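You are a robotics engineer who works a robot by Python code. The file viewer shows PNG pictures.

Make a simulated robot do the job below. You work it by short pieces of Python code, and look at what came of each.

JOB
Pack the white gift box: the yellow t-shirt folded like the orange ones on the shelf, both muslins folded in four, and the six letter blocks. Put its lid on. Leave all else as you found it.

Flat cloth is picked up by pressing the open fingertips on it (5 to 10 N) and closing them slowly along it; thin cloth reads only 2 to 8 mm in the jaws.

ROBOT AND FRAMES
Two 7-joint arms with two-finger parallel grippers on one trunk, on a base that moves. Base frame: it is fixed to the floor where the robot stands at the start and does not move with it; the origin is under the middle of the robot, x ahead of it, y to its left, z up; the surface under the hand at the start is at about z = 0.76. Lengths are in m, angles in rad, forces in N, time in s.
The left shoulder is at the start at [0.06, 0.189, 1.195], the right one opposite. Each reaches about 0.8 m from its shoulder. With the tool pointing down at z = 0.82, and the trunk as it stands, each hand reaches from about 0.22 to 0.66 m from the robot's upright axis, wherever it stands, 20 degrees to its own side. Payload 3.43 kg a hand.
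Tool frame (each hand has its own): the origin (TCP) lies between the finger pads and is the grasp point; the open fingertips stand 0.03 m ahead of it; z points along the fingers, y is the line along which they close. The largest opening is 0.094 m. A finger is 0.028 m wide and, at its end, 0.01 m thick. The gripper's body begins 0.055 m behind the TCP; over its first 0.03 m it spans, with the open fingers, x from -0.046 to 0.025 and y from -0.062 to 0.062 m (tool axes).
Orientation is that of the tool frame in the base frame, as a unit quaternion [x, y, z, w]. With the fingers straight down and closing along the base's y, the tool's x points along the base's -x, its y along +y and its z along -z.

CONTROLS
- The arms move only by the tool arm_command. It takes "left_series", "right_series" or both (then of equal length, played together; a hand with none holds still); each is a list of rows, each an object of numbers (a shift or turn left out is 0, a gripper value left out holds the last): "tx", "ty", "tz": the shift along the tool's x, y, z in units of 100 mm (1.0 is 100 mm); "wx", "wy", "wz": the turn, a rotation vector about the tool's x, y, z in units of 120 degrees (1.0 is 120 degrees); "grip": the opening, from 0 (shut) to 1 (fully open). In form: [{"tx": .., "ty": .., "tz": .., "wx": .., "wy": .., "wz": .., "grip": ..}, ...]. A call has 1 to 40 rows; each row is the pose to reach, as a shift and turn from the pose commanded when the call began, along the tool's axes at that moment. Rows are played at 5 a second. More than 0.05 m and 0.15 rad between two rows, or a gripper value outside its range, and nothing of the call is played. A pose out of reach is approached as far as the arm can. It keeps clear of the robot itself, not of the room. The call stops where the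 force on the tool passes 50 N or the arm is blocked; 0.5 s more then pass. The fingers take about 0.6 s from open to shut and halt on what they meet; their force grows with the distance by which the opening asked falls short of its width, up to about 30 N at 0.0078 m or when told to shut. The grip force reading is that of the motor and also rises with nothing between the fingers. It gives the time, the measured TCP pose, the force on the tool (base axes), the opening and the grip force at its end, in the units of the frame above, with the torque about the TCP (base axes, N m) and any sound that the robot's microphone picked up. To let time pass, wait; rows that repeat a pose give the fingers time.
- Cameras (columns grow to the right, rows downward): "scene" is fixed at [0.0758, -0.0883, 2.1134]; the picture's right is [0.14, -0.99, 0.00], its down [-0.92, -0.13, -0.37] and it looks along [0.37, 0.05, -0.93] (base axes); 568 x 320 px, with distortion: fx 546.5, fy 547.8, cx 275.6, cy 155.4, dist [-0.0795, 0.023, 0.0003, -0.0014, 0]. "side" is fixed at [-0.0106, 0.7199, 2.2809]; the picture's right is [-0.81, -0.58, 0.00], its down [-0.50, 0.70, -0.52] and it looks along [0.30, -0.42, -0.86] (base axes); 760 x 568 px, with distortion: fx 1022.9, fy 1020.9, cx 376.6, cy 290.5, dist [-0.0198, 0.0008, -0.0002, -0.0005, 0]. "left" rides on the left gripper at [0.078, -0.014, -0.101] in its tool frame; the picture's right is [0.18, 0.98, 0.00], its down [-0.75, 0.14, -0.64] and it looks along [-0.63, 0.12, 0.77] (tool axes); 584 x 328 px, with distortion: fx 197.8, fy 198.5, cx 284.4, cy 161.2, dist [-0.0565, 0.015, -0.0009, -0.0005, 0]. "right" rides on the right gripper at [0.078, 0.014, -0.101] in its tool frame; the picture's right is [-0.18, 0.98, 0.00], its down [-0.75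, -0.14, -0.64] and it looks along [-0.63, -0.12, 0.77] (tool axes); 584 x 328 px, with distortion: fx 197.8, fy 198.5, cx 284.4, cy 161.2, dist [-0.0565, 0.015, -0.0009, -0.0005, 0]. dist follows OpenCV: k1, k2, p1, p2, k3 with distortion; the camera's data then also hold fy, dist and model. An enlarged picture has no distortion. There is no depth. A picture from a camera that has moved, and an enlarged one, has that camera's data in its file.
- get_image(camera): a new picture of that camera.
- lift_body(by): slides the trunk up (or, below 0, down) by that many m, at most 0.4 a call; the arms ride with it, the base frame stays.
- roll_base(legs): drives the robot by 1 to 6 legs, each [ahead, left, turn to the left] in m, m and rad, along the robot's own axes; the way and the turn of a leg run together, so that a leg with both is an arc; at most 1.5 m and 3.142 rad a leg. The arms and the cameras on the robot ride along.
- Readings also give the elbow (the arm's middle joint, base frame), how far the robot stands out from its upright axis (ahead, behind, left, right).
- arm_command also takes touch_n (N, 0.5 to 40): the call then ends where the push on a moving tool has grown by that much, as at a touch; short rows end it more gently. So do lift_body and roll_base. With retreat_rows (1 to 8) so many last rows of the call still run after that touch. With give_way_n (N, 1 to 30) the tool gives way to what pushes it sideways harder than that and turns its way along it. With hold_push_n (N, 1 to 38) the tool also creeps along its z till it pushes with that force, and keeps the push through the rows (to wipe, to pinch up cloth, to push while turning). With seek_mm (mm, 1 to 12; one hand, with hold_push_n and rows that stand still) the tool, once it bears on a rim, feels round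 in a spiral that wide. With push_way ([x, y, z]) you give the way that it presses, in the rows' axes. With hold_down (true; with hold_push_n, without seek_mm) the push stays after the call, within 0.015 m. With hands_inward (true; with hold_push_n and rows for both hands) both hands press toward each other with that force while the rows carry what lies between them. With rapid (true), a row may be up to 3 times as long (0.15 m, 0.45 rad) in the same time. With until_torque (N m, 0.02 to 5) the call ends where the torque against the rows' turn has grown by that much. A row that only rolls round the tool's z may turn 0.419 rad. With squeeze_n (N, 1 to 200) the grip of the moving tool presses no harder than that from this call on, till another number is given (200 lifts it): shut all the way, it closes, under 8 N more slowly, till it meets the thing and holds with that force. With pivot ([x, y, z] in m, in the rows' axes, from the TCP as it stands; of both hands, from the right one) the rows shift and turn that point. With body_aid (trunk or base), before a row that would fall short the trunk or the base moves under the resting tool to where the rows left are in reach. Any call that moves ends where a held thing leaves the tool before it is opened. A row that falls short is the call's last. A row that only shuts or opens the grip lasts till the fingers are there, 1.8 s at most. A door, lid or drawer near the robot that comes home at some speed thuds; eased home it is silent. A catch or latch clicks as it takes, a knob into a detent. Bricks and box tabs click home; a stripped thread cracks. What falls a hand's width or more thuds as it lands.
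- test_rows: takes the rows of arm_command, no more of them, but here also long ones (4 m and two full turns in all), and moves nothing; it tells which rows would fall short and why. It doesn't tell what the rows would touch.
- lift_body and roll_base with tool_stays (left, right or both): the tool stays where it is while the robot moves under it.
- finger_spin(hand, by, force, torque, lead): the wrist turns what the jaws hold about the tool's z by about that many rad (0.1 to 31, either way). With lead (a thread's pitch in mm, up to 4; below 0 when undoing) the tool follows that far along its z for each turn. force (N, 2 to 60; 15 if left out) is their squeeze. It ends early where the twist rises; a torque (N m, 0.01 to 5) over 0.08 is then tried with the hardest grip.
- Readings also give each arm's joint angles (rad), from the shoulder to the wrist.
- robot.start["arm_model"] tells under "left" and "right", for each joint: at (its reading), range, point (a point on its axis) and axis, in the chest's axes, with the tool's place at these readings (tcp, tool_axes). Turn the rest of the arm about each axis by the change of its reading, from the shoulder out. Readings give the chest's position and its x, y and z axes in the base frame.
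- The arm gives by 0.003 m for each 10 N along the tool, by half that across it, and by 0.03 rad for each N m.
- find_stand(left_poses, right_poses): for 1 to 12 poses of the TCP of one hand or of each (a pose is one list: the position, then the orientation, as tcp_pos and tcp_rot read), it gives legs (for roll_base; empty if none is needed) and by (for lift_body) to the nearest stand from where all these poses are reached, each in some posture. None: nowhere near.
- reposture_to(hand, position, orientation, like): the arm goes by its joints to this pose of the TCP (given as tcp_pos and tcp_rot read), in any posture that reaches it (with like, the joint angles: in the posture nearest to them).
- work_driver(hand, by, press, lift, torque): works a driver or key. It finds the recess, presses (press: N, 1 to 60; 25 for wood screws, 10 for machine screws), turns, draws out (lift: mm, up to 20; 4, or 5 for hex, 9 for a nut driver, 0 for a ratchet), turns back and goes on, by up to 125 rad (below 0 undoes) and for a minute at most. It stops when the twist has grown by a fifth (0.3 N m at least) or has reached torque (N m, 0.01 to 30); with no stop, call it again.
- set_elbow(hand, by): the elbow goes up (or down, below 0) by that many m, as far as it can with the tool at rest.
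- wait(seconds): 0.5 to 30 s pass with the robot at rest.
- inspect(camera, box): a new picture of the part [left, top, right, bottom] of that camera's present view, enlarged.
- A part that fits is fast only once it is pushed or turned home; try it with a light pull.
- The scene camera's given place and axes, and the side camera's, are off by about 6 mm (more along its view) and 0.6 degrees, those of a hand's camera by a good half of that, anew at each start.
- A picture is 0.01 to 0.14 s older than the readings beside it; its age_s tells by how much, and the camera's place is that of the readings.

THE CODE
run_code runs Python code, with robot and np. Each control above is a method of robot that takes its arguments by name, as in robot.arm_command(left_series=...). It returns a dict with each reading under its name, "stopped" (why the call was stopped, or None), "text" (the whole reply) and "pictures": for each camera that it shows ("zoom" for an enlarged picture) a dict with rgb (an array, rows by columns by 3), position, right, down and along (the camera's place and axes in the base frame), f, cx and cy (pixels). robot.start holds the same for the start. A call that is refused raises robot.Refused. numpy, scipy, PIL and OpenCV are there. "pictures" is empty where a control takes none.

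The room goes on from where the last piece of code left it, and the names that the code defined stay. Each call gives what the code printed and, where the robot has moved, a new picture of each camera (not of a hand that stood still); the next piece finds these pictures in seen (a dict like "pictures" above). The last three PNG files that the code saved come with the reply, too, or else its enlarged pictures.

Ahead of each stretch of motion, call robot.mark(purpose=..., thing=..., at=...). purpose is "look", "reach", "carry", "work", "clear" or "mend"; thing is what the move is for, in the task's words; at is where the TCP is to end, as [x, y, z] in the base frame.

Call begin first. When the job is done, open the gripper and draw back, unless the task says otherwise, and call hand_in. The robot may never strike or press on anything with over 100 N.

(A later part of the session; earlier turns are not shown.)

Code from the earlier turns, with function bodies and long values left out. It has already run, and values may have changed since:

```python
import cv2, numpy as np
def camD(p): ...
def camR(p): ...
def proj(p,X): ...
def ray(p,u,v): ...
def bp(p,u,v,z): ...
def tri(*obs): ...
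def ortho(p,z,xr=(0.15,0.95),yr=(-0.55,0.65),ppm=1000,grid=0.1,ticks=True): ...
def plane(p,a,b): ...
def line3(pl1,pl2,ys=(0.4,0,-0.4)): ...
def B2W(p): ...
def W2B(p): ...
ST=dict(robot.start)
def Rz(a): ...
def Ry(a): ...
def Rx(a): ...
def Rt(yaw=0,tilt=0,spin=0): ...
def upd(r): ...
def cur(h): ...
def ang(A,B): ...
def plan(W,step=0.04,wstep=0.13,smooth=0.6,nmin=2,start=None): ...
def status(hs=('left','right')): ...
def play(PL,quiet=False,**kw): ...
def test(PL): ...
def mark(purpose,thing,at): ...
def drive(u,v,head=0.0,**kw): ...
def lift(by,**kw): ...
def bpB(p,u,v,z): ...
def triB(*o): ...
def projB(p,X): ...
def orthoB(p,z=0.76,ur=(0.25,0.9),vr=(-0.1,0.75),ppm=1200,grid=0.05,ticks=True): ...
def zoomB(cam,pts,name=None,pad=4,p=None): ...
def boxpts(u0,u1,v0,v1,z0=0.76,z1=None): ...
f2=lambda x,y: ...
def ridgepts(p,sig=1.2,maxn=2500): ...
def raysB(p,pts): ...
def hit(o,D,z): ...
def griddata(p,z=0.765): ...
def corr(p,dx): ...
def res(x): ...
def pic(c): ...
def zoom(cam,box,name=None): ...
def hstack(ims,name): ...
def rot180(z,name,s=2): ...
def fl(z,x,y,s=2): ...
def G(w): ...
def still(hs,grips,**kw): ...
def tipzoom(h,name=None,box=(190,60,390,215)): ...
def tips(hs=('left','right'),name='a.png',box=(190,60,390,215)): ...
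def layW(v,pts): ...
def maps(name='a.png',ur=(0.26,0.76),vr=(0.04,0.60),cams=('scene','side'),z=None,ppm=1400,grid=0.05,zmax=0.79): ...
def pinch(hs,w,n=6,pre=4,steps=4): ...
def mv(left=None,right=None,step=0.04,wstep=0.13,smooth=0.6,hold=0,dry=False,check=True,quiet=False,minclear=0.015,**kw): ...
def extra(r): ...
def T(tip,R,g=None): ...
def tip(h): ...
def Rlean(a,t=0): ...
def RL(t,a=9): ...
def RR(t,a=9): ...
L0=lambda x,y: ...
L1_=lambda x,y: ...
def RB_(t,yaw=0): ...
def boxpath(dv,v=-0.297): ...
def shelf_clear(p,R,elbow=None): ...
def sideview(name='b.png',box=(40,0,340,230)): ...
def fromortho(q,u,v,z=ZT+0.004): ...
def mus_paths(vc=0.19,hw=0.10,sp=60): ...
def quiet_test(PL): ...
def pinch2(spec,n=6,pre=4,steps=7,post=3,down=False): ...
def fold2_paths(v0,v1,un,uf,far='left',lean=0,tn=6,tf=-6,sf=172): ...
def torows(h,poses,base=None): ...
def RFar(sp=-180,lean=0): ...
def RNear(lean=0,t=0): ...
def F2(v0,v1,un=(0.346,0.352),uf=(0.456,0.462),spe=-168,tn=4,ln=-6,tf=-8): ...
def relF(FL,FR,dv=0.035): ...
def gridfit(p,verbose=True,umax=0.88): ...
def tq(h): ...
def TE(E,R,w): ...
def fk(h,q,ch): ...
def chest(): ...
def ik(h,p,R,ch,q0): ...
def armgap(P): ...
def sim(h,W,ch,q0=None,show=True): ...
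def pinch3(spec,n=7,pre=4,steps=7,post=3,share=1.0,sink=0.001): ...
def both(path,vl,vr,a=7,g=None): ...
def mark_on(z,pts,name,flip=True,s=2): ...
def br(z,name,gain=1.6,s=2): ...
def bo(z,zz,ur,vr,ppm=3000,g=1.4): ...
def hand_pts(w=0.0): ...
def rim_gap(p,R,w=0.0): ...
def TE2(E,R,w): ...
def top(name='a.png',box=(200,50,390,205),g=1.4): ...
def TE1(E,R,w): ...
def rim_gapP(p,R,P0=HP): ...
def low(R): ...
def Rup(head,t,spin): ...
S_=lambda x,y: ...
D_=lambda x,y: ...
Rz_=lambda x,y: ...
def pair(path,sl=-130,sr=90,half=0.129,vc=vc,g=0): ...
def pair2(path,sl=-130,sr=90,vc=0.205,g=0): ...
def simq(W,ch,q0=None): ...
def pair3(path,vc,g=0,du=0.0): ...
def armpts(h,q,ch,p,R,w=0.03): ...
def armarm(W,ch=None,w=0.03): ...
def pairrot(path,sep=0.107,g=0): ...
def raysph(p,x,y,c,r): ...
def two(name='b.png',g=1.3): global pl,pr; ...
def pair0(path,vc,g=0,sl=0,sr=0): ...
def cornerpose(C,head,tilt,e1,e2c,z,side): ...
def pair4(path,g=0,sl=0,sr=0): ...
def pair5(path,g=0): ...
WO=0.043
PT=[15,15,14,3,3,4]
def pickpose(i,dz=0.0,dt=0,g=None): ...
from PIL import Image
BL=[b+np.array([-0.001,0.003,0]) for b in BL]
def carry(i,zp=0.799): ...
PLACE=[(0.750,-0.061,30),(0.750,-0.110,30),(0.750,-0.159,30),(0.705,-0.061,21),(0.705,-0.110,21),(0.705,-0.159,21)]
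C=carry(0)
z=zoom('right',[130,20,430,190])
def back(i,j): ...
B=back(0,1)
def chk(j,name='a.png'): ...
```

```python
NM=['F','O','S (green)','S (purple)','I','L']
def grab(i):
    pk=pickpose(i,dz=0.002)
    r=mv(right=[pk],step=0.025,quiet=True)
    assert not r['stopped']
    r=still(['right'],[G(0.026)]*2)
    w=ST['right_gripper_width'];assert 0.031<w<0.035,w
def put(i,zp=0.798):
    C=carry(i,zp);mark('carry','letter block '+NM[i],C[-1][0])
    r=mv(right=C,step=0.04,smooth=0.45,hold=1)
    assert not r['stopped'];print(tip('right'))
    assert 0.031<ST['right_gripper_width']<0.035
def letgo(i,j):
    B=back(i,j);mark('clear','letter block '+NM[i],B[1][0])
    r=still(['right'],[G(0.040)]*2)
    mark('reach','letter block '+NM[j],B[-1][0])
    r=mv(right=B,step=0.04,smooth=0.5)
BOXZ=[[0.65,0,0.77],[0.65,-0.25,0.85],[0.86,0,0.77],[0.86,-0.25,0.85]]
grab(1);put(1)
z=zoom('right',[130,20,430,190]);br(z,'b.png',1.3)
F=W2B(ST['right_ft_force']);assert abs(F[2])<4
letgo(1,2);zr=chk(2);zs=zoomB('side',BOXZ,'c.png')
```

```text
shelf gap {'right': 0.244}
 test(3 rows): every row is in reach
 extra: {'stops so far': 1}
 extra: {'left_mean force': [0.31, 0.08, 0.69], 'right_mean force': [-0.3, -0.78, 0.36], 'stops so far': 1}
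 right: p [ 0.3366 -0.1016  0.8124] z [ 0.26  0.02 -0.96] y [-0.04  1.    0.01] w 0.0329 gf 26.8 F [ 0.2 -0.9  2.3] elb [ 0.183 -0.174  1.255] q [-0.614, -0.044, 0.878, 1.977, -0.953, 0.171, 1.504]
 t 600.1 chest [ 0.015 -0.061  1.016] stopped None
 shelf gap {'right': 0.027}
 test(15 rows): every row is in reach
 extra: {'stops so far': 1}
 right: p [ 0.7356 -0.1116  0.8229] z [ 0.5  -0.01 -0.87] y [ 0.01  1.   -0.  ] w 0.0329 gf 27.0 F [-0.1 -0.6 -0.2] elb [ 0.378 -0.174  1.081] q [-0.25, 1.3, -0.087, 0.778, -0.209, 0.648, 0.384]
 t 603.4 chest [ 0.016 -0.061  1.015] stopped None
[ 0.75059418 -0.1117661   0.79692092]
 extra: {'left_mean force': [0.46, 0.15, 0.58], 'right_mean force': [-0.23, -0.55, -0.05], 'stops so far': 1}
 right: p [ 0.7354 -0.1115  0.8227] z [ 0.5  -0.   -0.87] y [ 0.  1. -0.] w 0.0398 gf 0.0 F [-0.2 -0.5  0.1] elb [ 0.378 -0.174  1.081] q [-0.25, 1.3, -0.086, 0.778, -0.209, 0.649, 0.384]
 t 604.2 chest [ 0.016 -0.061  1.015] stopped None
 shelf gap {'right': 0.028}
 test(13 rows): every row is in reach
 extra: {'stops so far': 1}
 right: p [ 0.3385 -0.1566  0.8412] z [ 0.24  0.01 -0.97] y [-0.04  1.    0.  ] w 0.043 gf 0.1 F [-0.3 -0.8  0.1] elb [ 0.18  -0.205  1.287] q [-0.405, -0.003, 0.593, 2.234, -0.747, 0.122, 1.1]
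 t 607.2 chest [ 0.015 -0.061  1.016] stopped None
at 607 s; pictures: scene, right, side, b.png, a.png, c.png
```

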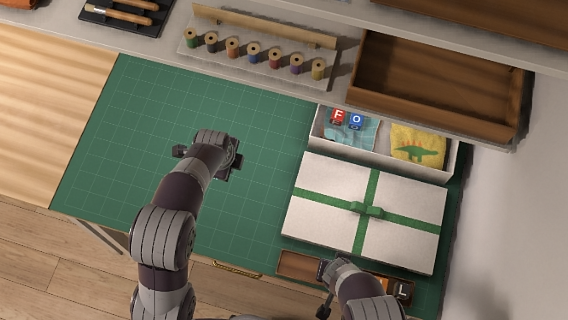

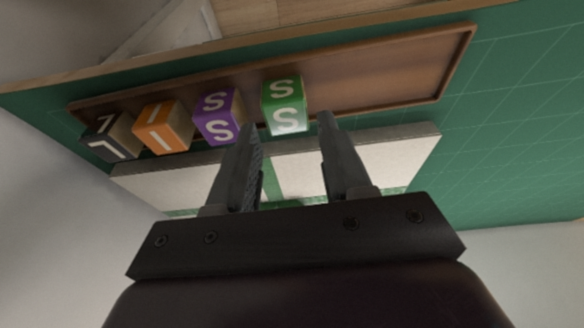

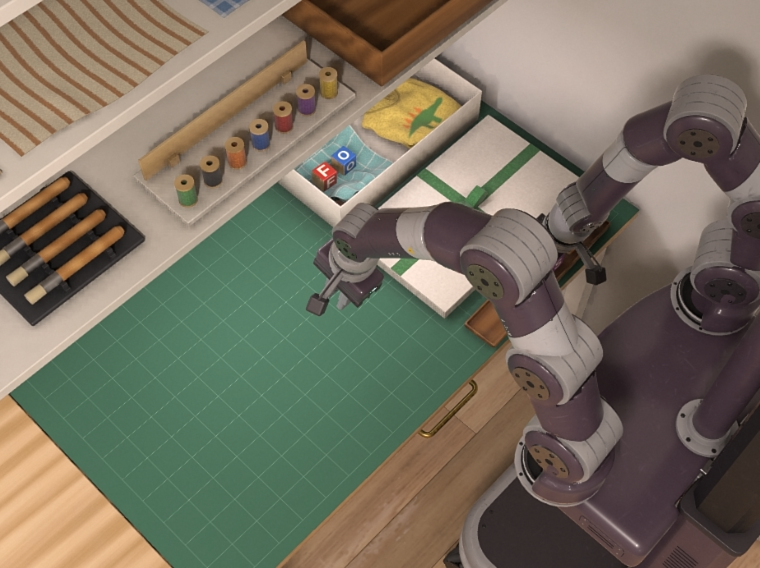

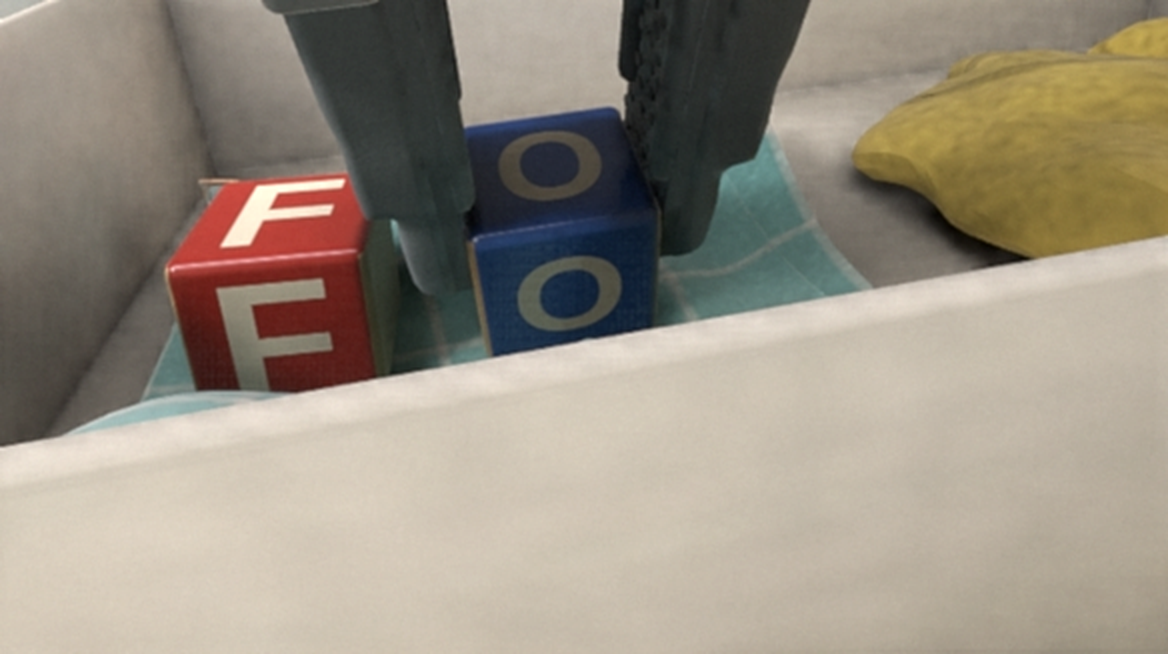

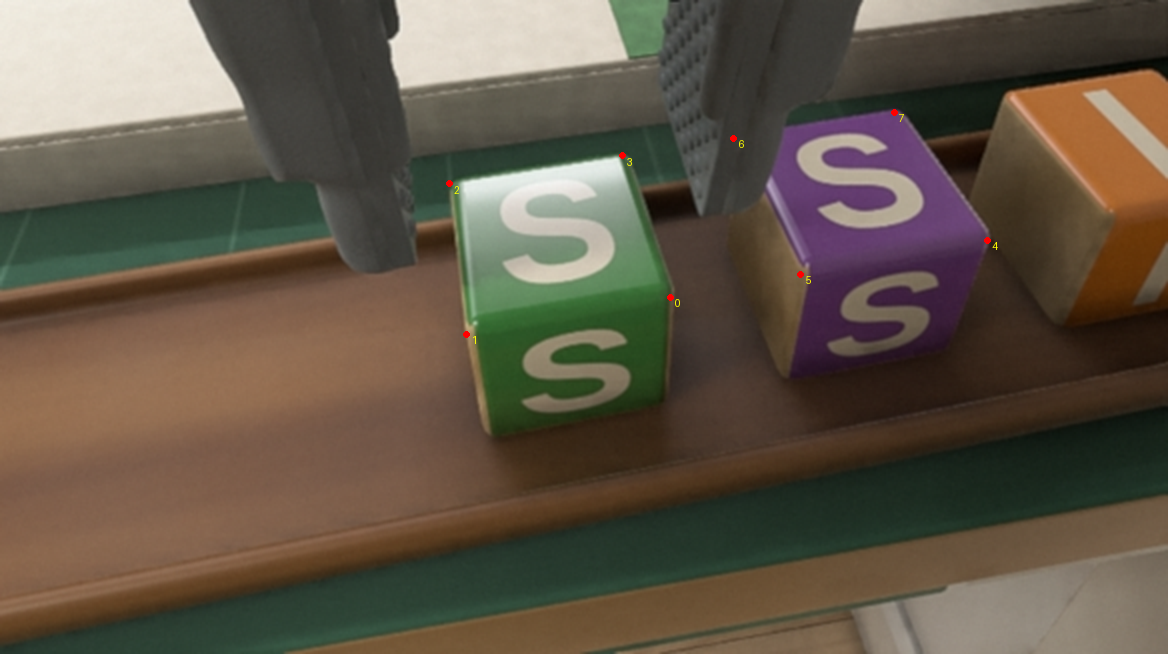

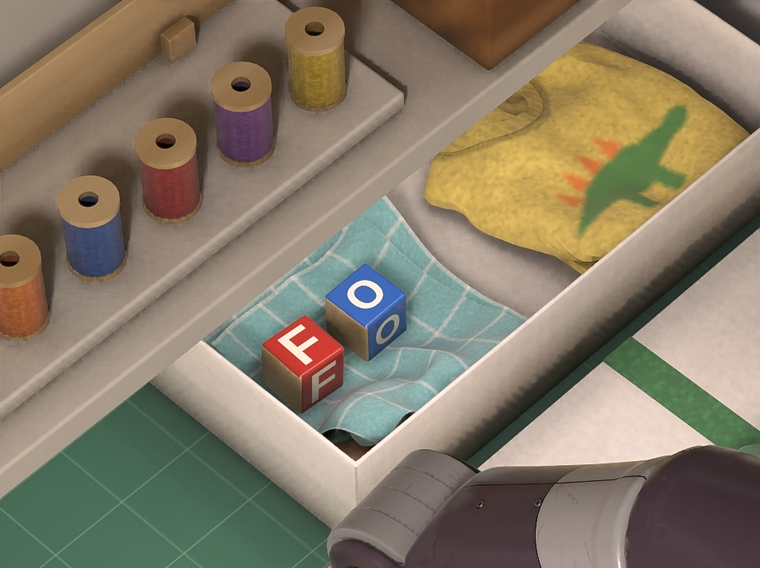

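```python
for zz in(0.80,0.805,0.81,0.815):
    P=[bpB(*fl(z,x,y),zz) for x,y in((166,268),(366,252),(222,182))]
    print(zz,np.round(P,4).tolist(),np.linalg.norm(P[0]-P[1]).round(4),np.linalg.norm(P[0]-P[2]).round(4))
for zz in (0.805,0.81):
    print('side F',bpB(zs,303,343,zz).round(4),'O',bpB(zs,366,293,zz).round(4))
print([bpB(zs,x,y,0.785).round(3) for x,y in((385,197),(440,260),(480,292),(525,318))])
print('rim',[bpB(zs,x,y,0.845).round(4) for x,y in((357,462),(203,342),(756,130))])
```

```text
0.8 [[0.7527, -0.0356, 0.8], [0.7464, -0.0743, 0.8], [0.7912, -0.0361, 0.8]] 0.0392 0.0385
0.805 [[0.7435, -0.0399, 0.805], [0.7376, -0.076, 0.805], [0.7793, -0.0404, 0.805]] 0.0365 0.0359
0.81 [[0.7342, -0.0443, 0.81], [0.7288, -0.0776, 0.81], [0.7674, -0.0447, 0.81]] 0.0338 0.0332
0.815 [[0.725, -0.0486, 0.815], [0.72, -0.0793, 0.815], [0.7555, -0.049, 0.815]] 0.0311 0.0306
side F [ 0.7568 -0.0661  0.805 ] O [ 0.7566 -0.1159  0.805 ]
side F [ 0.7539 -0.0635  0.81  ] O [ 0.7537 -0.1131  0.81  ]
[array([ 0.811, -0.186,  0.785]), array([ 0.755, -0.174,  0.785]), array([ 0.722, -0.173,  0.785]), array([ 0.69 , -0.177,  0.785])]
rim [array([ 0.656 , -0.0088,  0.845 ]), array([ 0.7731, -0.0078,  0.845 ]), array([ 0.6568, -0.3314,  0.845 ])]
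at 607 s; pictures: none, as the robot has not moved
```

```python
PLACE[2]=(0.750,-0.159,30)
def back(i,j):
    u,v,t=PLACE[i];b=BL[j];f=lambda a:b[1]+(v-b[1])*a
    return [T([u-0.008,v,0.832],Rt(0,t+5,0),G(0.040)),T([min(0.712,u-0.02),v,0.864],Rt(0,37,0),G(WO)),T([0.66,v,0.872],Rt(0,37,0)),T([0.59,f(0.9),0.872],Rt(0,29,0)),
            T([0.47,f(0.45),0.858],Rt(1,20,0)),T([b[0]+0.004,b[1],0.836],Rt(2,PT[j]+1,0)),pickpose(j,dz=0.03)]
o=simq({'right':[pickpose(2,dz=0.002)]+carry(2,0.797)+back(2,3)+[pickpose(3,dz=0.002)]},chest())
grab(2);put(2,0.797)
z=zoom('right',[130,20,430,190]);br(z,'b.png',1.3)
F=W2B(ST['right_ft_force']);assert abs(F[2])<4
letgo(2,3);zr=chk(3);zs=zoomB('side',BOXZ,'c.png')
```

```text
right q6 [np.float64(0.12), np.float64(0.18), np.float64(0.3), np.float64(0.31), np.float64(0.24), np.float64(0.31), np.float64(0.44), np.float64(0.59), np.float64(0.43), np.float64(0.33), np.float64(0.23), np.float64(0.29), np.float64(0.26), np.float64(0.39), np.float64(0.32), np.float64(0.23)] q4 [np.float64(2.03), np.float64(2.25), np.float64(1.95), np.float64(1.62), np.float64(1.41), np.float64(1.22), np.float64(0.96), np.float64(0.79), np.float64(0.98), np.float64(1.18), np.float64(1.35), np.float64(1.57), np.float64(1.94), np.float64(2.18), np.float64(2.16), np.float64(2.13)] q7 [np.float64(1.2), np.float64(0.9), np.float64(0.54), np.float64(0.54), np.float64(0.67), np.float64(0.5), np.float64(0.34), np.float64(0.26), np.float64(0.35), np.float64(0.48), np.float64(0.7), np.float64(0.54), np.float64(0.39), np.float64(0.13), np.float64(0.13), np.float64(0.14)] err 0.0 gap 0.028
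 shelf gap {'right': 0.189}
 test(3 rows): every row is in reach
 extra: {'stops so far': 1}
 extra: {'left_mean force': [0.33, 0.2, 0.71], 'right_mean force': [-0.13, -0.7, 0.38], 'stops so far': 1}
 right: p [ 0.3379 -0.1567  0.8119] z [ 0.24  0.   -0.97] y [-0.04  1.   -0.01] w 0.0329 gf 26.8 F [-0.3 -0.6  1.7] elb [ 0.18  -0.204  1.258] q [-0.414, -0.136, 0.941, 2.025, -0.871, 0.124, 1.23]
 t 609.0 chest [ 0.015 -0.061  1.016] stopped None
 shelf gap {'right': 0.027}
 test(15 rows): every row is in reach
 extra: {'stops so far': 1}
 right: p [ 0.7364 -0.1603  0.8231] z [ 0.5   0.01 -0.86] y [0.   1.   0.01] w 0.0329 gf 26.7 F [-0.2 -0.5 -0.2] elb [ 0.379 -0.202  1.099] q [-0.162, 1.251, -0.099, 0.908, -0.143, 0.562, 0.264]
 t 612.4 chest [ 0.016 -0.061  1.016] stopped None
[ 0.75145872 -0.16011861  0.79716968]
 extra: {'left_mean force': [0.36, 0.19, 0.58], 'right_mean force': [-0.28, -0.53, -0.09], 'stops so far': 1}
 right: p [ 0.7357 -0.1607  0.8229] z [ 0.5   0.   -0.87] y [0. 1. 0.] w 0.0398 gf 0.1 F [-0.2 -0.5  0.1] elb [ 0.379 -0.202  1.099] q [-0.162, 1.248, -0.098, 0.913, -0.143, 0.56, 0.264]
 t 613.1 chest [ 0.016 -0.061  1.015] stopped None
 shelf gap {'right': 0.028}
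 test(13 rows): every row is in reach
 extra: {'stops so far': 1}
 right: p [ 0.3443 -0.2116  0.8419] z [ 0.05 -0.   -1.  ] y [-0.03  1.   -0.  ] w 0.043 gf 0.0 F [-0.2 -0.8 -0.1] elb [ 0.221 -0.228  1.296] q [-0.155, 0.305, 0.154, 2.382, -0.04, 0.251, 0.157]
 t 616.2 chest [ 0.015 -0.061  1.017] stopped None
at 616 s; pictures: scene, right, side, b.png, a.png, c.png
```

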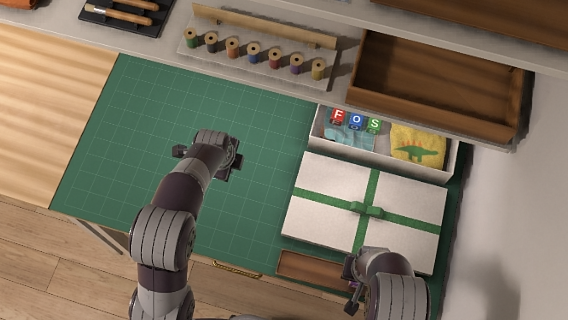

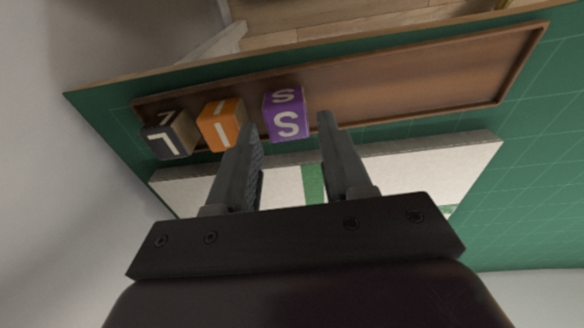

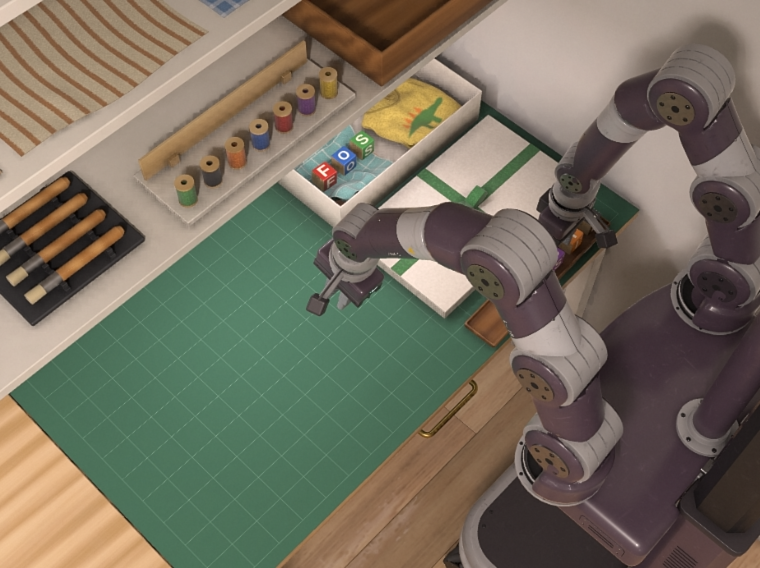

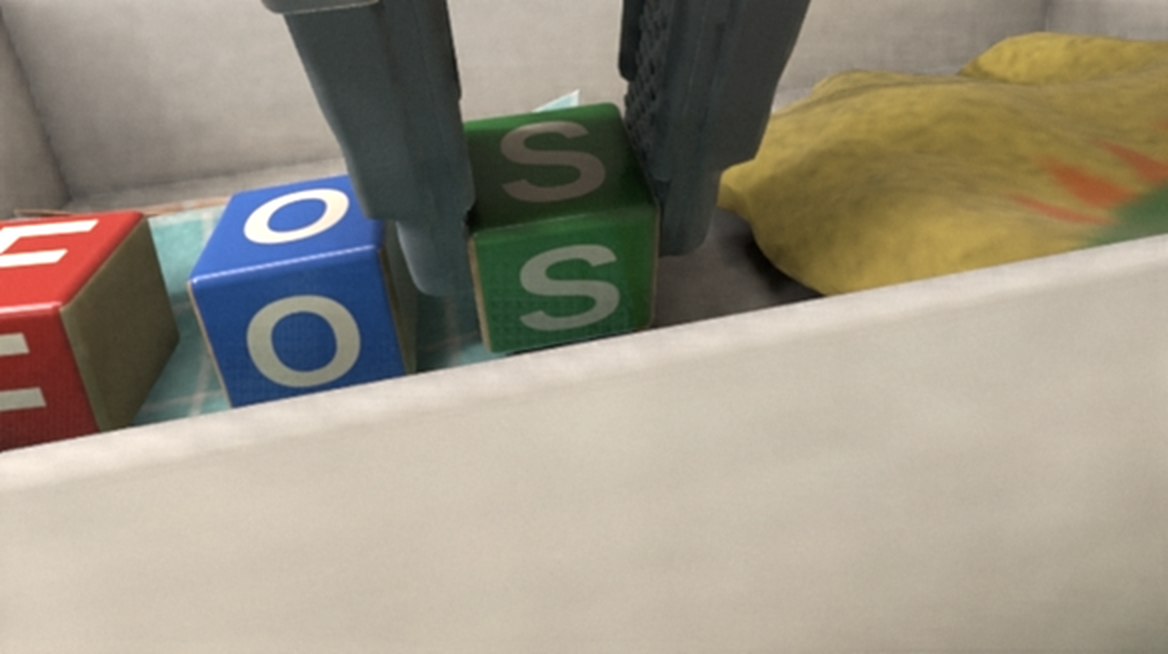

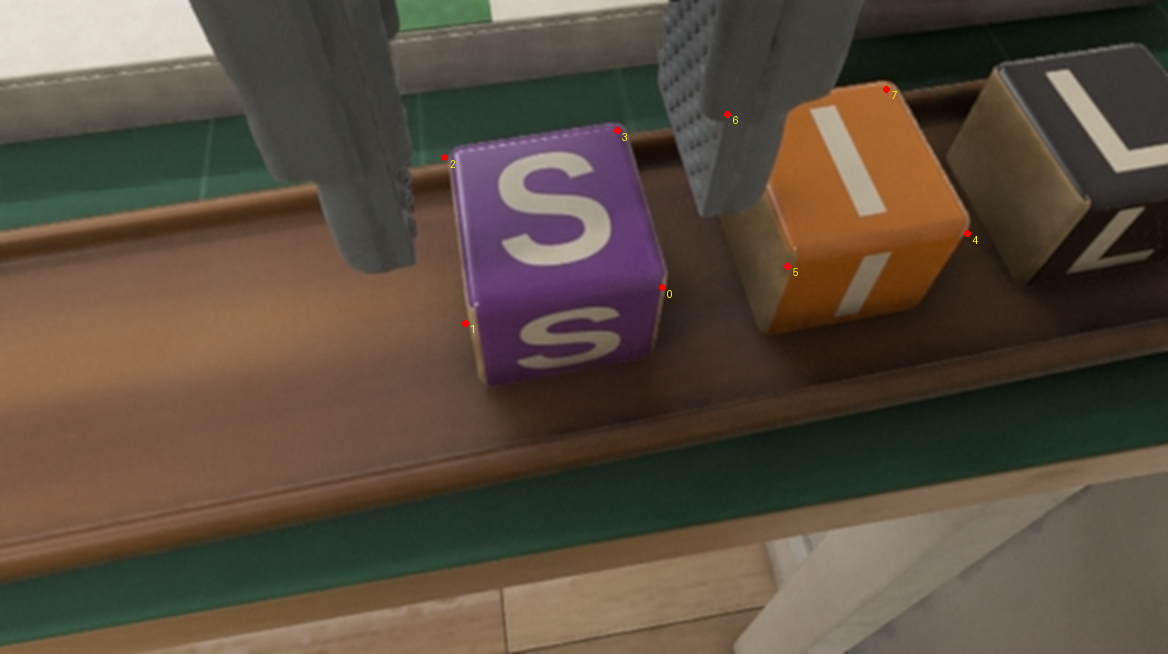

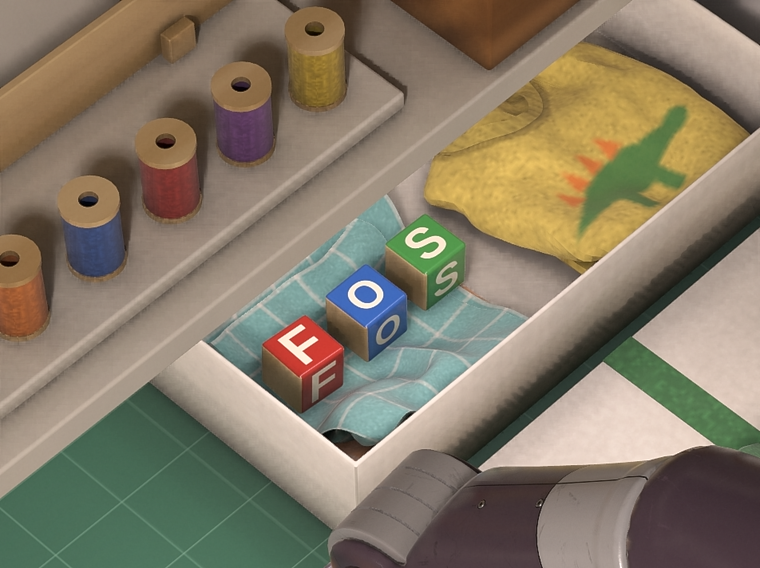

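```python
for i in (3,4,5): BL[i]=BL[i]+np.array([0.002,-0.0007,0])
PLACE[3:]=[(0.704,-0.063,20),(0.704,-0.111,20),(0.704,-0.158,20)]
for i in (3,4,5):
    pk=pickpose(i,dz=0.002);PL=plan({'right':carry(i,0.798)},0.04,0.13,0.45,start={'right':(pk[0],pk[1],0.3)})
    print(i,[rim_gap(p,R,0.04) for p,R,g in PL['right']][6:]);print([round(float(np.linalg.norm((p+0.03*R[:,2])[[0,2]]-[0.656,0.845])),3) for p,R,g in PL['right']][6:])
    if i<5:
        e=carry(i,0.798)[-1];PL=plan({'right':back(i,i+1)},0.04,0.13,0.5,start={'right':(e[0],e[1],G(0.04))});print('  back',[rim_gap(p,R,0.043) for p,R,g in PL['right']][:8])
```

```text
3 [0.1093, 0.0799, 0.0549, 0.0321, 0.0206, 0.0187, 0.0149, 0.0132]
[0.125, 0.092, 0.061, 0.038, 0.036, 0.039, 0.053, 0.067]
  back [0.0131, 0.0143, 0.0132, 0.024, 0.0463, 0.0734, 0.1017, 0.1315]
4 [0.1093, 0.0802, 0.0552, 0.0323, 0.0206, 0.0188, 0.0149, 0.0132]
[0.125, 0.093, 0.061, 0.038, 0.036, 0.039, 0.053, 0.067]
  back [0.0131, 0.0144, 0.0132, 0.0246, 0.0469, 0.074, 0.1021, 0.1317]
5 [0.1241, 0.0958, 0.0703, 0.0499, 0.028, 0.0208, 0.0184, 0.0147, 0.0132]
[0.14, 0.11, 0.081, 0.053, 0.036, 0.036, 0.04, 0.054, 0.067]
at 616 s; pictures: none, as the robot has not moved
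```

```python
grab(3);put(3,0.798)
z=zoom('right',[130,20,430,190]);br(z,'b.png',1.3)
F=W2B(ST['right_ft_force']);assert abs(F[2])<3
letgo(3,4);zr=chk(4);zs=zoomB('side',BOXZ,'c.png')
```

```text
shelf gap {'right': 0.135}
 test(3 rows): every row is in reach
 extra: {'stops so far': 1}
 extra: {'left_mean force': [0.31, 0.21, 0.65], 'right_mean force': [-0.13, -0.82, 0.44], 'stops so far': 1}
 right: p [ 0.3472 -0.2118  0.8131] z [ 0.05 -0.   -1.  ] y [-0.04  1.   -0.  ] w 0.0329 gf 29.9 F [-0.  -0.5  1.7] elb [ 0.249 -0.225  1.277] q [-0.15, 0.386, 0.206, 2.351, -0.061, 0.145, 0.168]
 t 618.2 chest [ 0.015 -0.061  1.017] stopped None
 shelf gap {'right': 0.02}
 test(15 rows): every row is in reach
 extra: {'stops so far': 1}
 right: p [ 0.6943 -0.0636  0.8272] z [ 0.34  0.   -0.94] y [0.01 1.   0.01] w 0.0329 gf 29.5 F [-0.6 -0.9  0.8] elb [ 0.371 -0.15   1.083] q [-0.33, 1.337, -0.161, 0.75, -0.138, 0.887, 0.403]
 t 621.5 chest [ 0.016 -0.061  1.017] stopped None
[ 0.70449281 -0.06351513  0.79898222]
 extra: {'left_mean force': [0.36, 0.16, 0.53], 'right_mean force': [-0.46, -0.89, 0.07], 'stops so far': 1}
 right: p [ 0.6944 -0.0642  0.8268] z [ 0.34  0.   -0.94] y [0.01 1.   0.01] w 0.0398 gf 0.1 F [-0.2 -1.  -0.2] elb [ 0.371 -0.15   1.083] q [-0.33, 1.337, -0.161, 0.75, -0.138, 0.887, 0.403]
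 t 622.9 chest [ 0.016 -0.061  1.017] stopped None
 shelf gap {'right': 0.02}
 test(14 rows): every row is in reach
 extra: {'stops so far': 1}
 right: p [ 0.349  -0.2685  0.8397] z [ 0.06  0.   -1.  ] y [-0.04  1.    0.  ] w 0.043 gf 0.0 F [-0.3 -0.8  0. ] elb [ 0.223 -0.261  1.293] q [0.066, 0.284, 0.209, 2.347, 0.03, 0.244, -0.141]
 t 626.9 chest [ 0.015 -0.062  1.017] stopped None
at 627 s; pictures: scene, right, side, b.png, a.png, c.png
```

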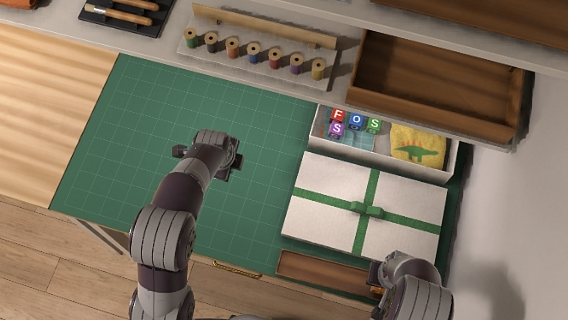

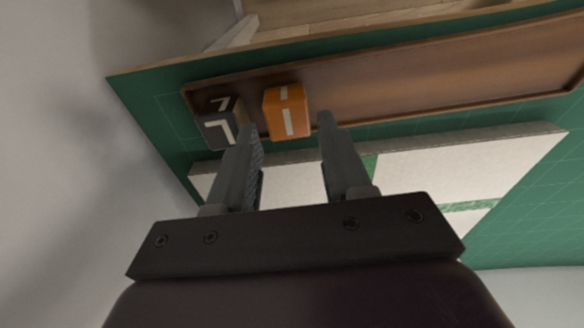

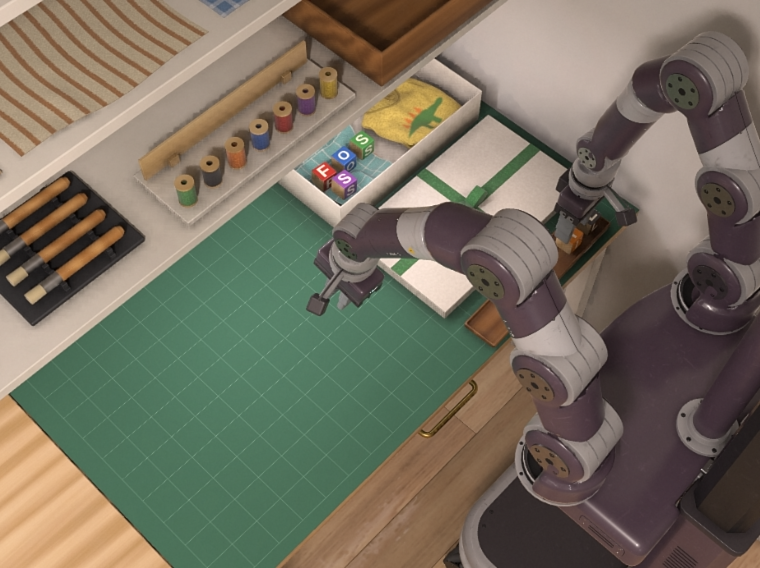

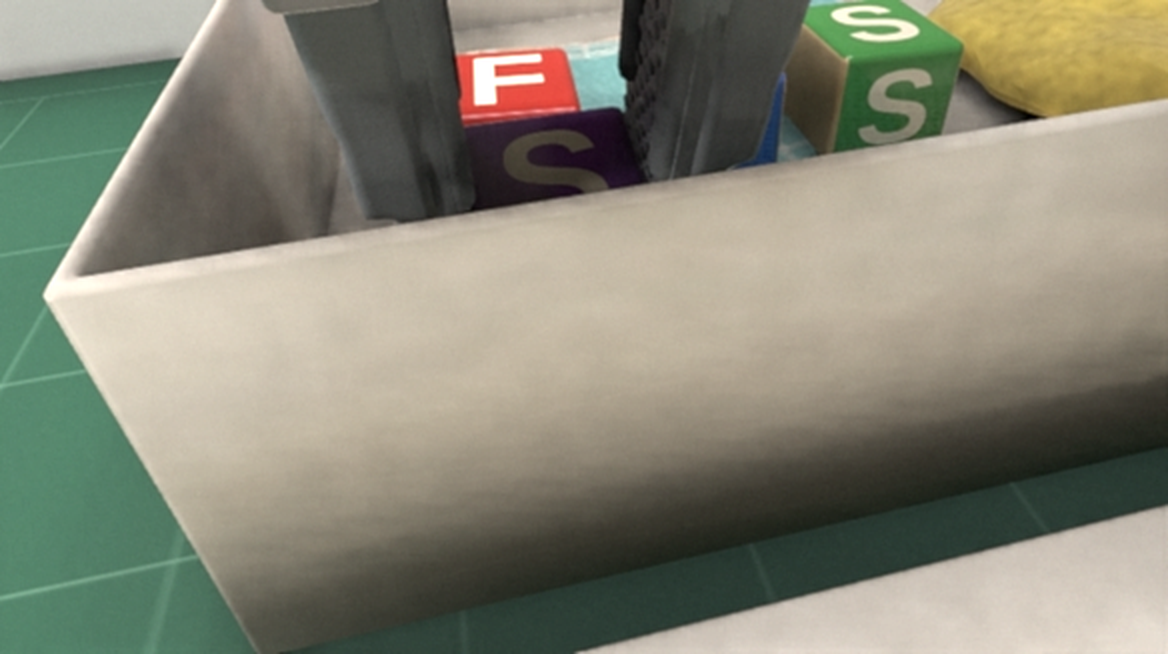

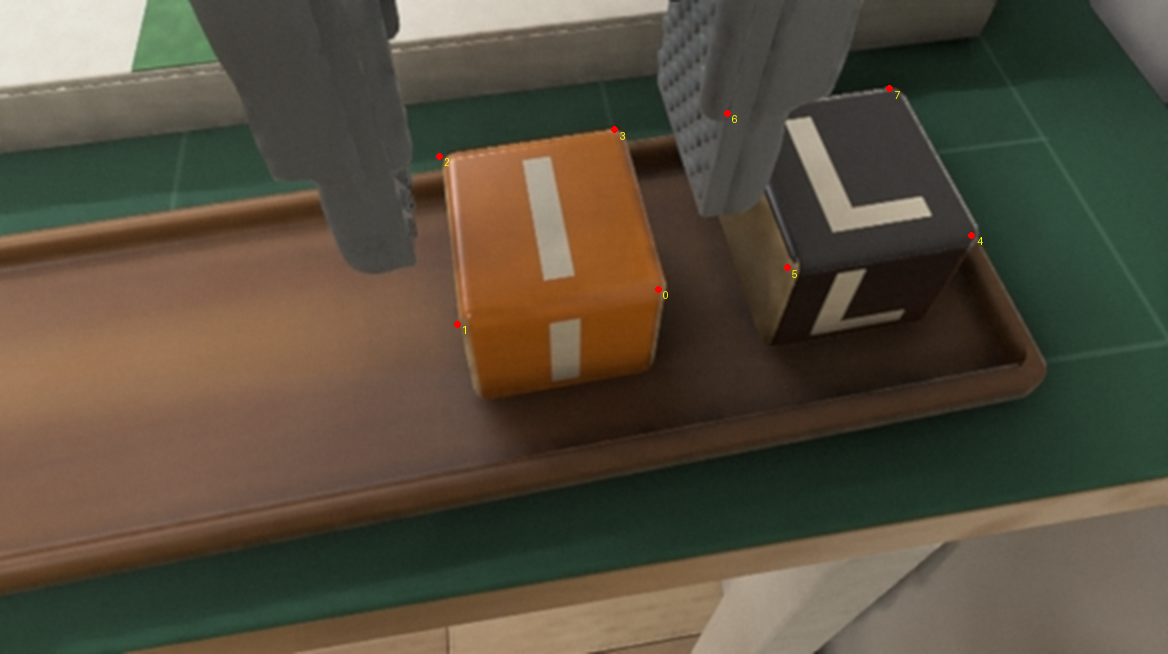

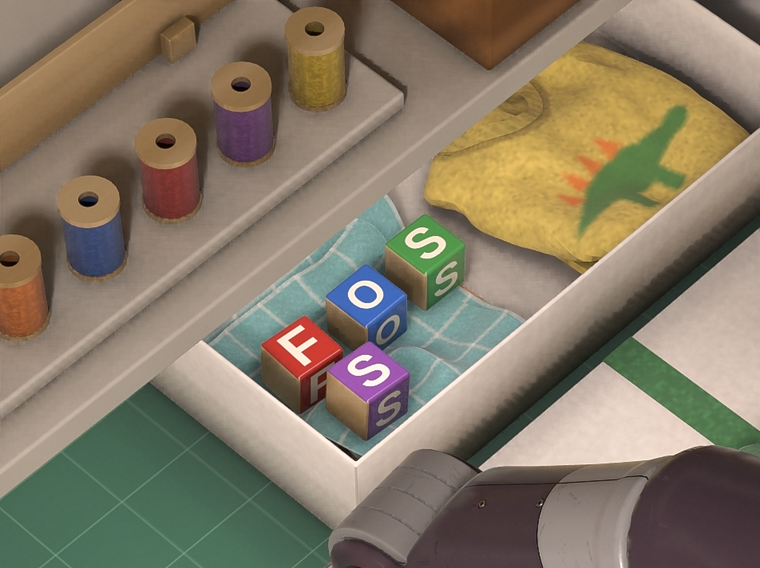

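```python
print([bpB(zs,368,369,zz).round(4) for zz in(0.81,0.815)],bpB(zs,303,343,0.8105).round(4))
BL[4]=BL[4]+[0,-0.0007,0];BL[5]=BL[5]+[0,-0.001,0]
PLACE[4]=(0.704,-0.112,20);PLACE[5]=(0.704,-0.160,20)
grab(4);put(4,0.798)
z=zoom('right',[130,20,430,190]);br(z,'b.png',1.3)
F=W2B(ST['right_ft_force']);assert abs(F[2])<3
letgo(4,5);zr=chk(5);zs=zoomB('side',BOXZ,'c.png')
```

```text
[array([ 0.7151, -0.0757,  0.81  ]), array([ 0.7123, -0.073 ,  0.815 ])] [ 0.7536 -0.0632  0.8105]
 shelf gap {'right': 0.078}
 test(3 rows): every row is in reach
 extra: {'stops so far': 1}
 extra: {'left_mean force': [0.41, 0.24, 0.57], 'right_mean force': [-0.25, -0.75, -0.08], 'stops so far': 1}
 right: p [ 0.3483 -0.2681  0.8133] z [ 0.05  0.   -1.  ] y [-0.03  1.    0.  ] w 0.0329 gf 26.8 F [-0.1 -0.8 -0.1] elb [ 0.247 -0.262  1.277] q [0.065, 0.353, 0.258, 2.325, 0.044, 0.152, -0.143]
 t 628.7 chest [ 0.015 -0.062  1.017] stopped None
 shelf gap {'right': 0.02}
 test(15 rows): every row is in reach
 extra: {'stops so far': 1}
 right: p [ 0.694  -0.1125  0.8256] z [ 0.34 -0.   -0.94] y [ 0.  1. -0.] w 0.0329 gf 26.8 F [-0.2 -0.5  0.7] elb [ 0.371 -0.176  1.108] q [-0.251, 1.225, -0.096, 0.895, -0.126, 0.782, 0.323]
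 t 632.9 chest [ 0.016 -0.061  1.017] stopped None
[ 0.70421493 -0.11263723  0.79738858]
 extra: {'left_mean force': [0.39, 0.16, 0.56], 'right_mean force': [-0.4, -0.66, 0.22], 'stops so far': 1}
 right: p [ 0.6942 -0.1124  0.8251] z [ 0.34 -0.   -0.94] y [ 0.  1. -0.] w 0.0398 gf 0.1 F [-0.3 -0.8  0. ] elb [ 0.372 -0.175  1.107] q [-0.251, 1.229, -0.096, 0.892, -0.126, 0.785, 0.325]
 t 633.9 chest [ 0.016 -0.061  1.017] stopped None
 shelf gap {'right': 0.021}
 test(14 rows): every row is in reach
 extra: {'stops so far': 1}
 right: p [ 0.3507 -0.3241  0.8396] z [ 0.07  0.   -1.  ] y [-0.04  1.    0.  ] w 0.043 gf 0.0 F [-0.3 -0.7  0. ] elb [ 0.22  -0.292  1.29 ] q [0.272, 0.276, 0.246, 2.295, 0.094, 0.255, -0.403]
 t 637.9 chest [ 0.015 -0.062  1.017] stopped None
at 638 s; pictures: scene, right, side, b.png, a.png, c.png
```

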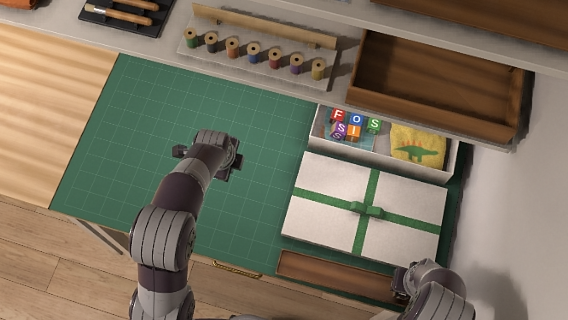

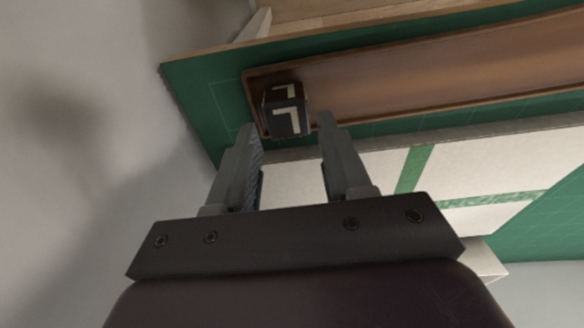

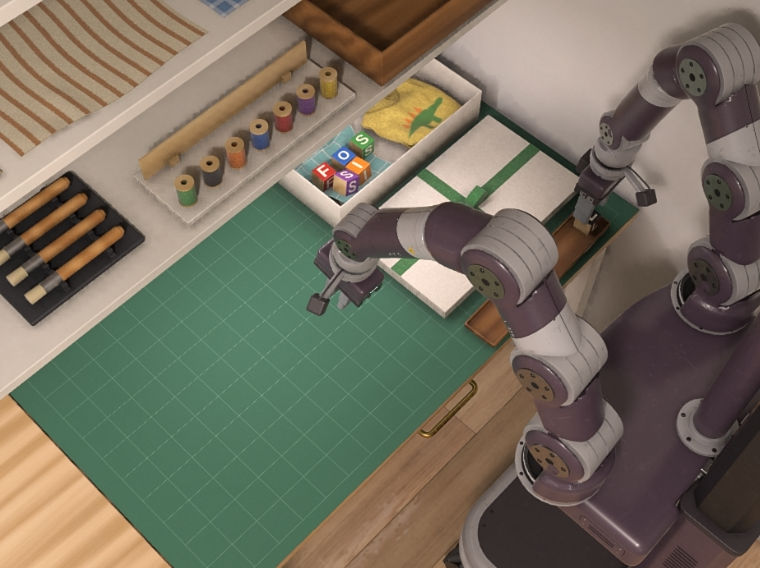

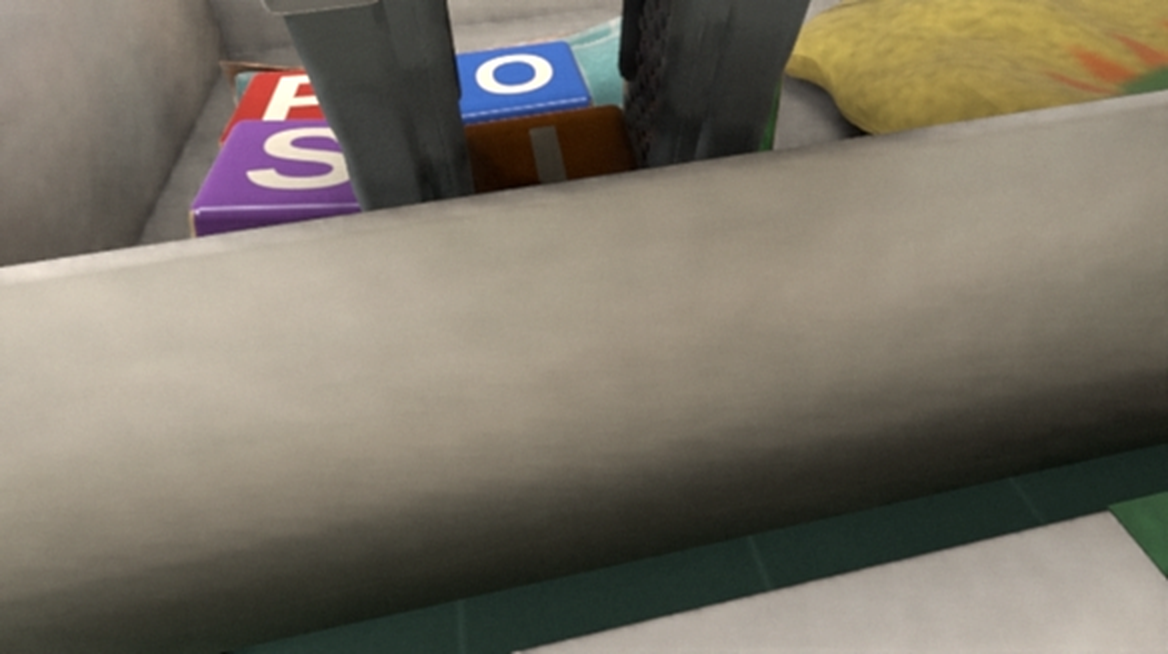

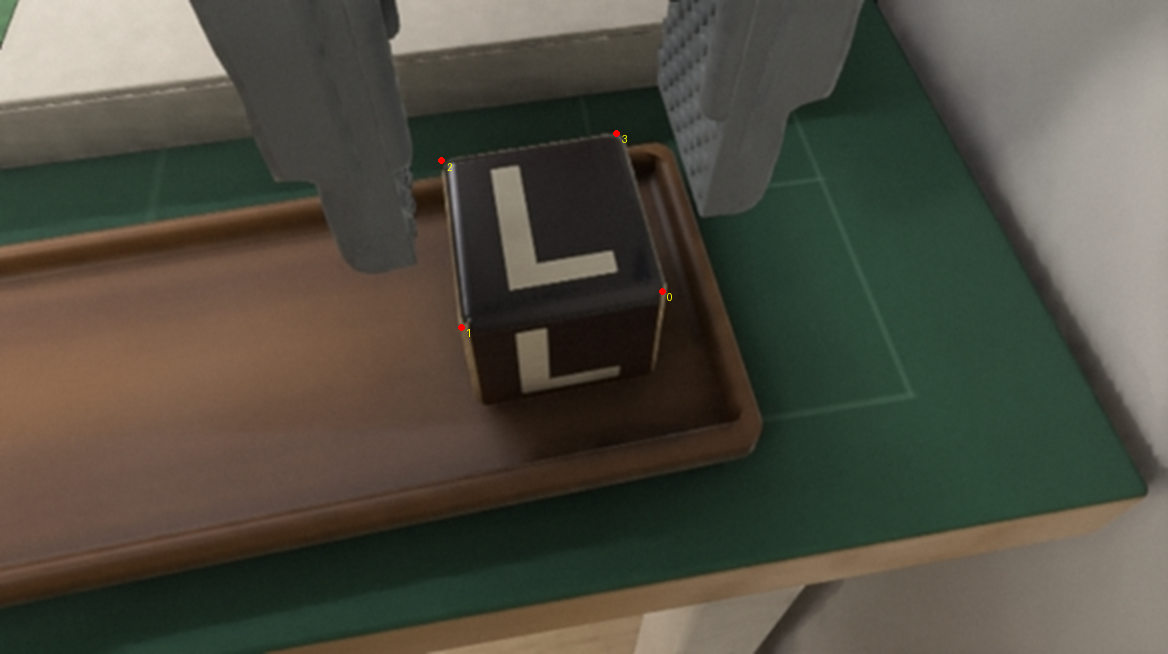

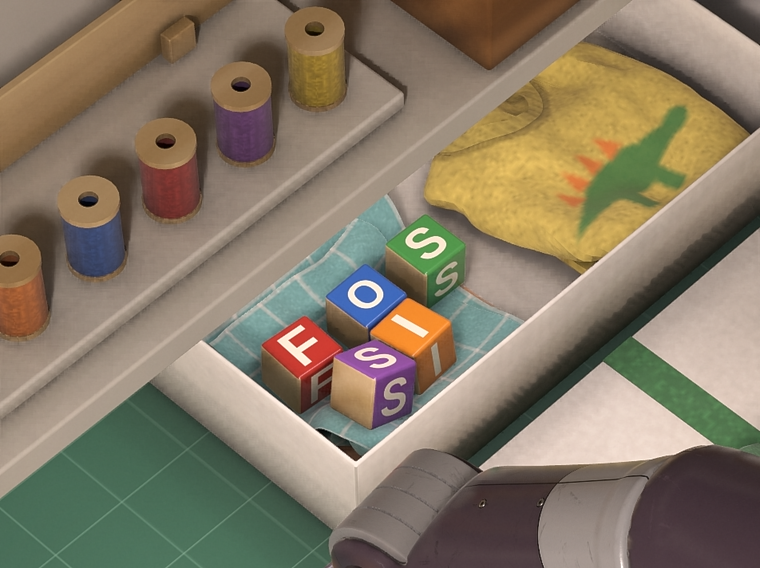

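```python
Z=[[0.66,-0.02,0.79],[0.66,-0.2,0.83],[0.79,-0.02,0.79],[0.79,-0.2,0.83]]
za=zoomB('side',Z,'a.png');zb=zoomB('scene',Z)
Image.fromarray(zb['rgb']).resize((zb['rgb'].shape[1]*2,zb['rgb'].shape[0]*2),Image.LANCZOS).save('b.png');print(za['rgb'].shape,zb['rgb'].shape)
```

```text
(568, 760, 3) (319, 568, 3)
at 638 s; pictures: a.png, b.png
```

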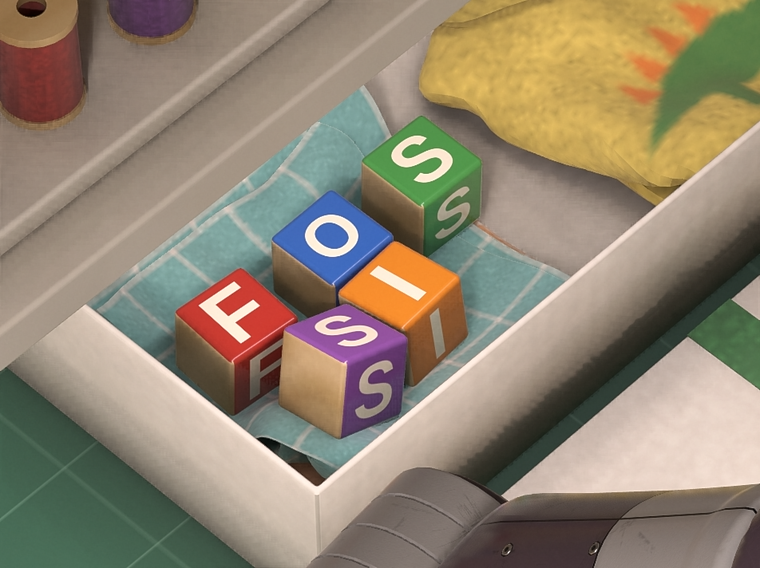

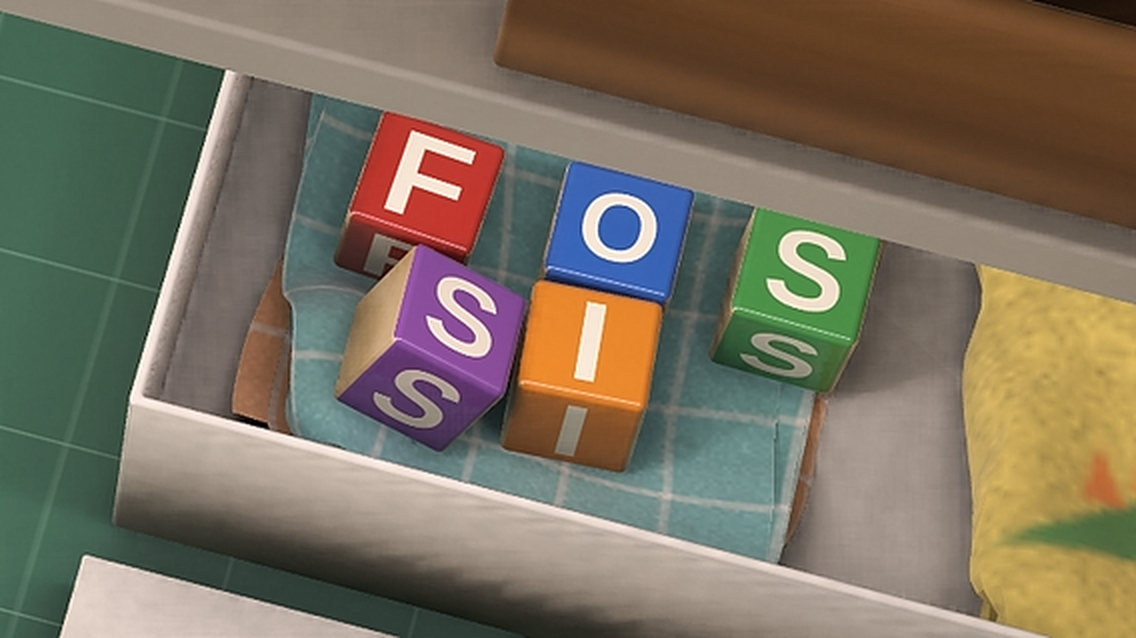

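```python
def t2(a,b): return triB((za,*a),(zb,b[0]/2-0.25,b[1]/2-0.25))
for n,a,b in [('S nl',(347,366),(395,341)),('S fl',(285,330),(418,245)),('S nr',(408,339),(501,392)),('S fr',(350,303),(528,298)),('S bnl',(340,436),(337,396)),('S bnr',(400,410),(441,450)),
              ('I nl',(405,325),(518,381)),('I nr',(461,276),(645,408)),('I fl',(340,292),(536,282)),('I fr',(397,241),(663,306)),
              ('F nl',(236,360),(351,213)),('F fl',(176,312),(386,112)),('G nl',(424,206),(728,306)),('G nr',(481,161),(857,341)),('rim',(318,487),(135,398))]:
    print(n,t2(a,b))
```

```text
S nl (array([ 0.7005, -0.067 ,  0.821 ]), [0.0005, 0.0005])
S fl (array([ 0.7317, -0.066 ,  0.815 ]), [0.0003, 0.0003])
S nr (array([ 0.6984, -0.0964,  0.8117]), [0.0007, 0.0007])
S fr (array([ 0.7293, -0.097 ,  0.8053]), [0.0008, 0.0008])
S bnl (array([ 0.6938, -0.056 ,  0.7948]), [0.0003, 0.0003])
S bnr (array([ 0.6916, -0.0856,  0.7841]), [0.0, 0.0])
I nl (array([ 0.7027, -0.0998,  0.8126]), [0.0002, 0.0002])
I nr (array([ 0.7061, -0.1329,  0.8087]), [0.0004, 0.0004])
I fl (array([ 0.7348, -0.0979,  0.8056]), [0.0002, 0.0002])
I fr (array([ 0.7379, -0.1312,  0.8036]), [0.0005, 0.0005])
F nl (array([ 0.7388, -0.047 ,  0.8085]), [0.0005, 0.0005])
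F fl (array([ 0.7718, -0.0487,  0.8059]), [0.0, 0.0])
G nl (array([ 0.7396, -0.1471,  0.8092]), [0.0009, 0.0009])
G nr (array([ 0.7427, -0.1817,  0.8026]), [0.0006, 0.0006])
rim (array([ 0.6561, -0.0085,  0.8455]), [0.0, 0.0])
at 638 s; pictures: none, as the robot has not moved
```

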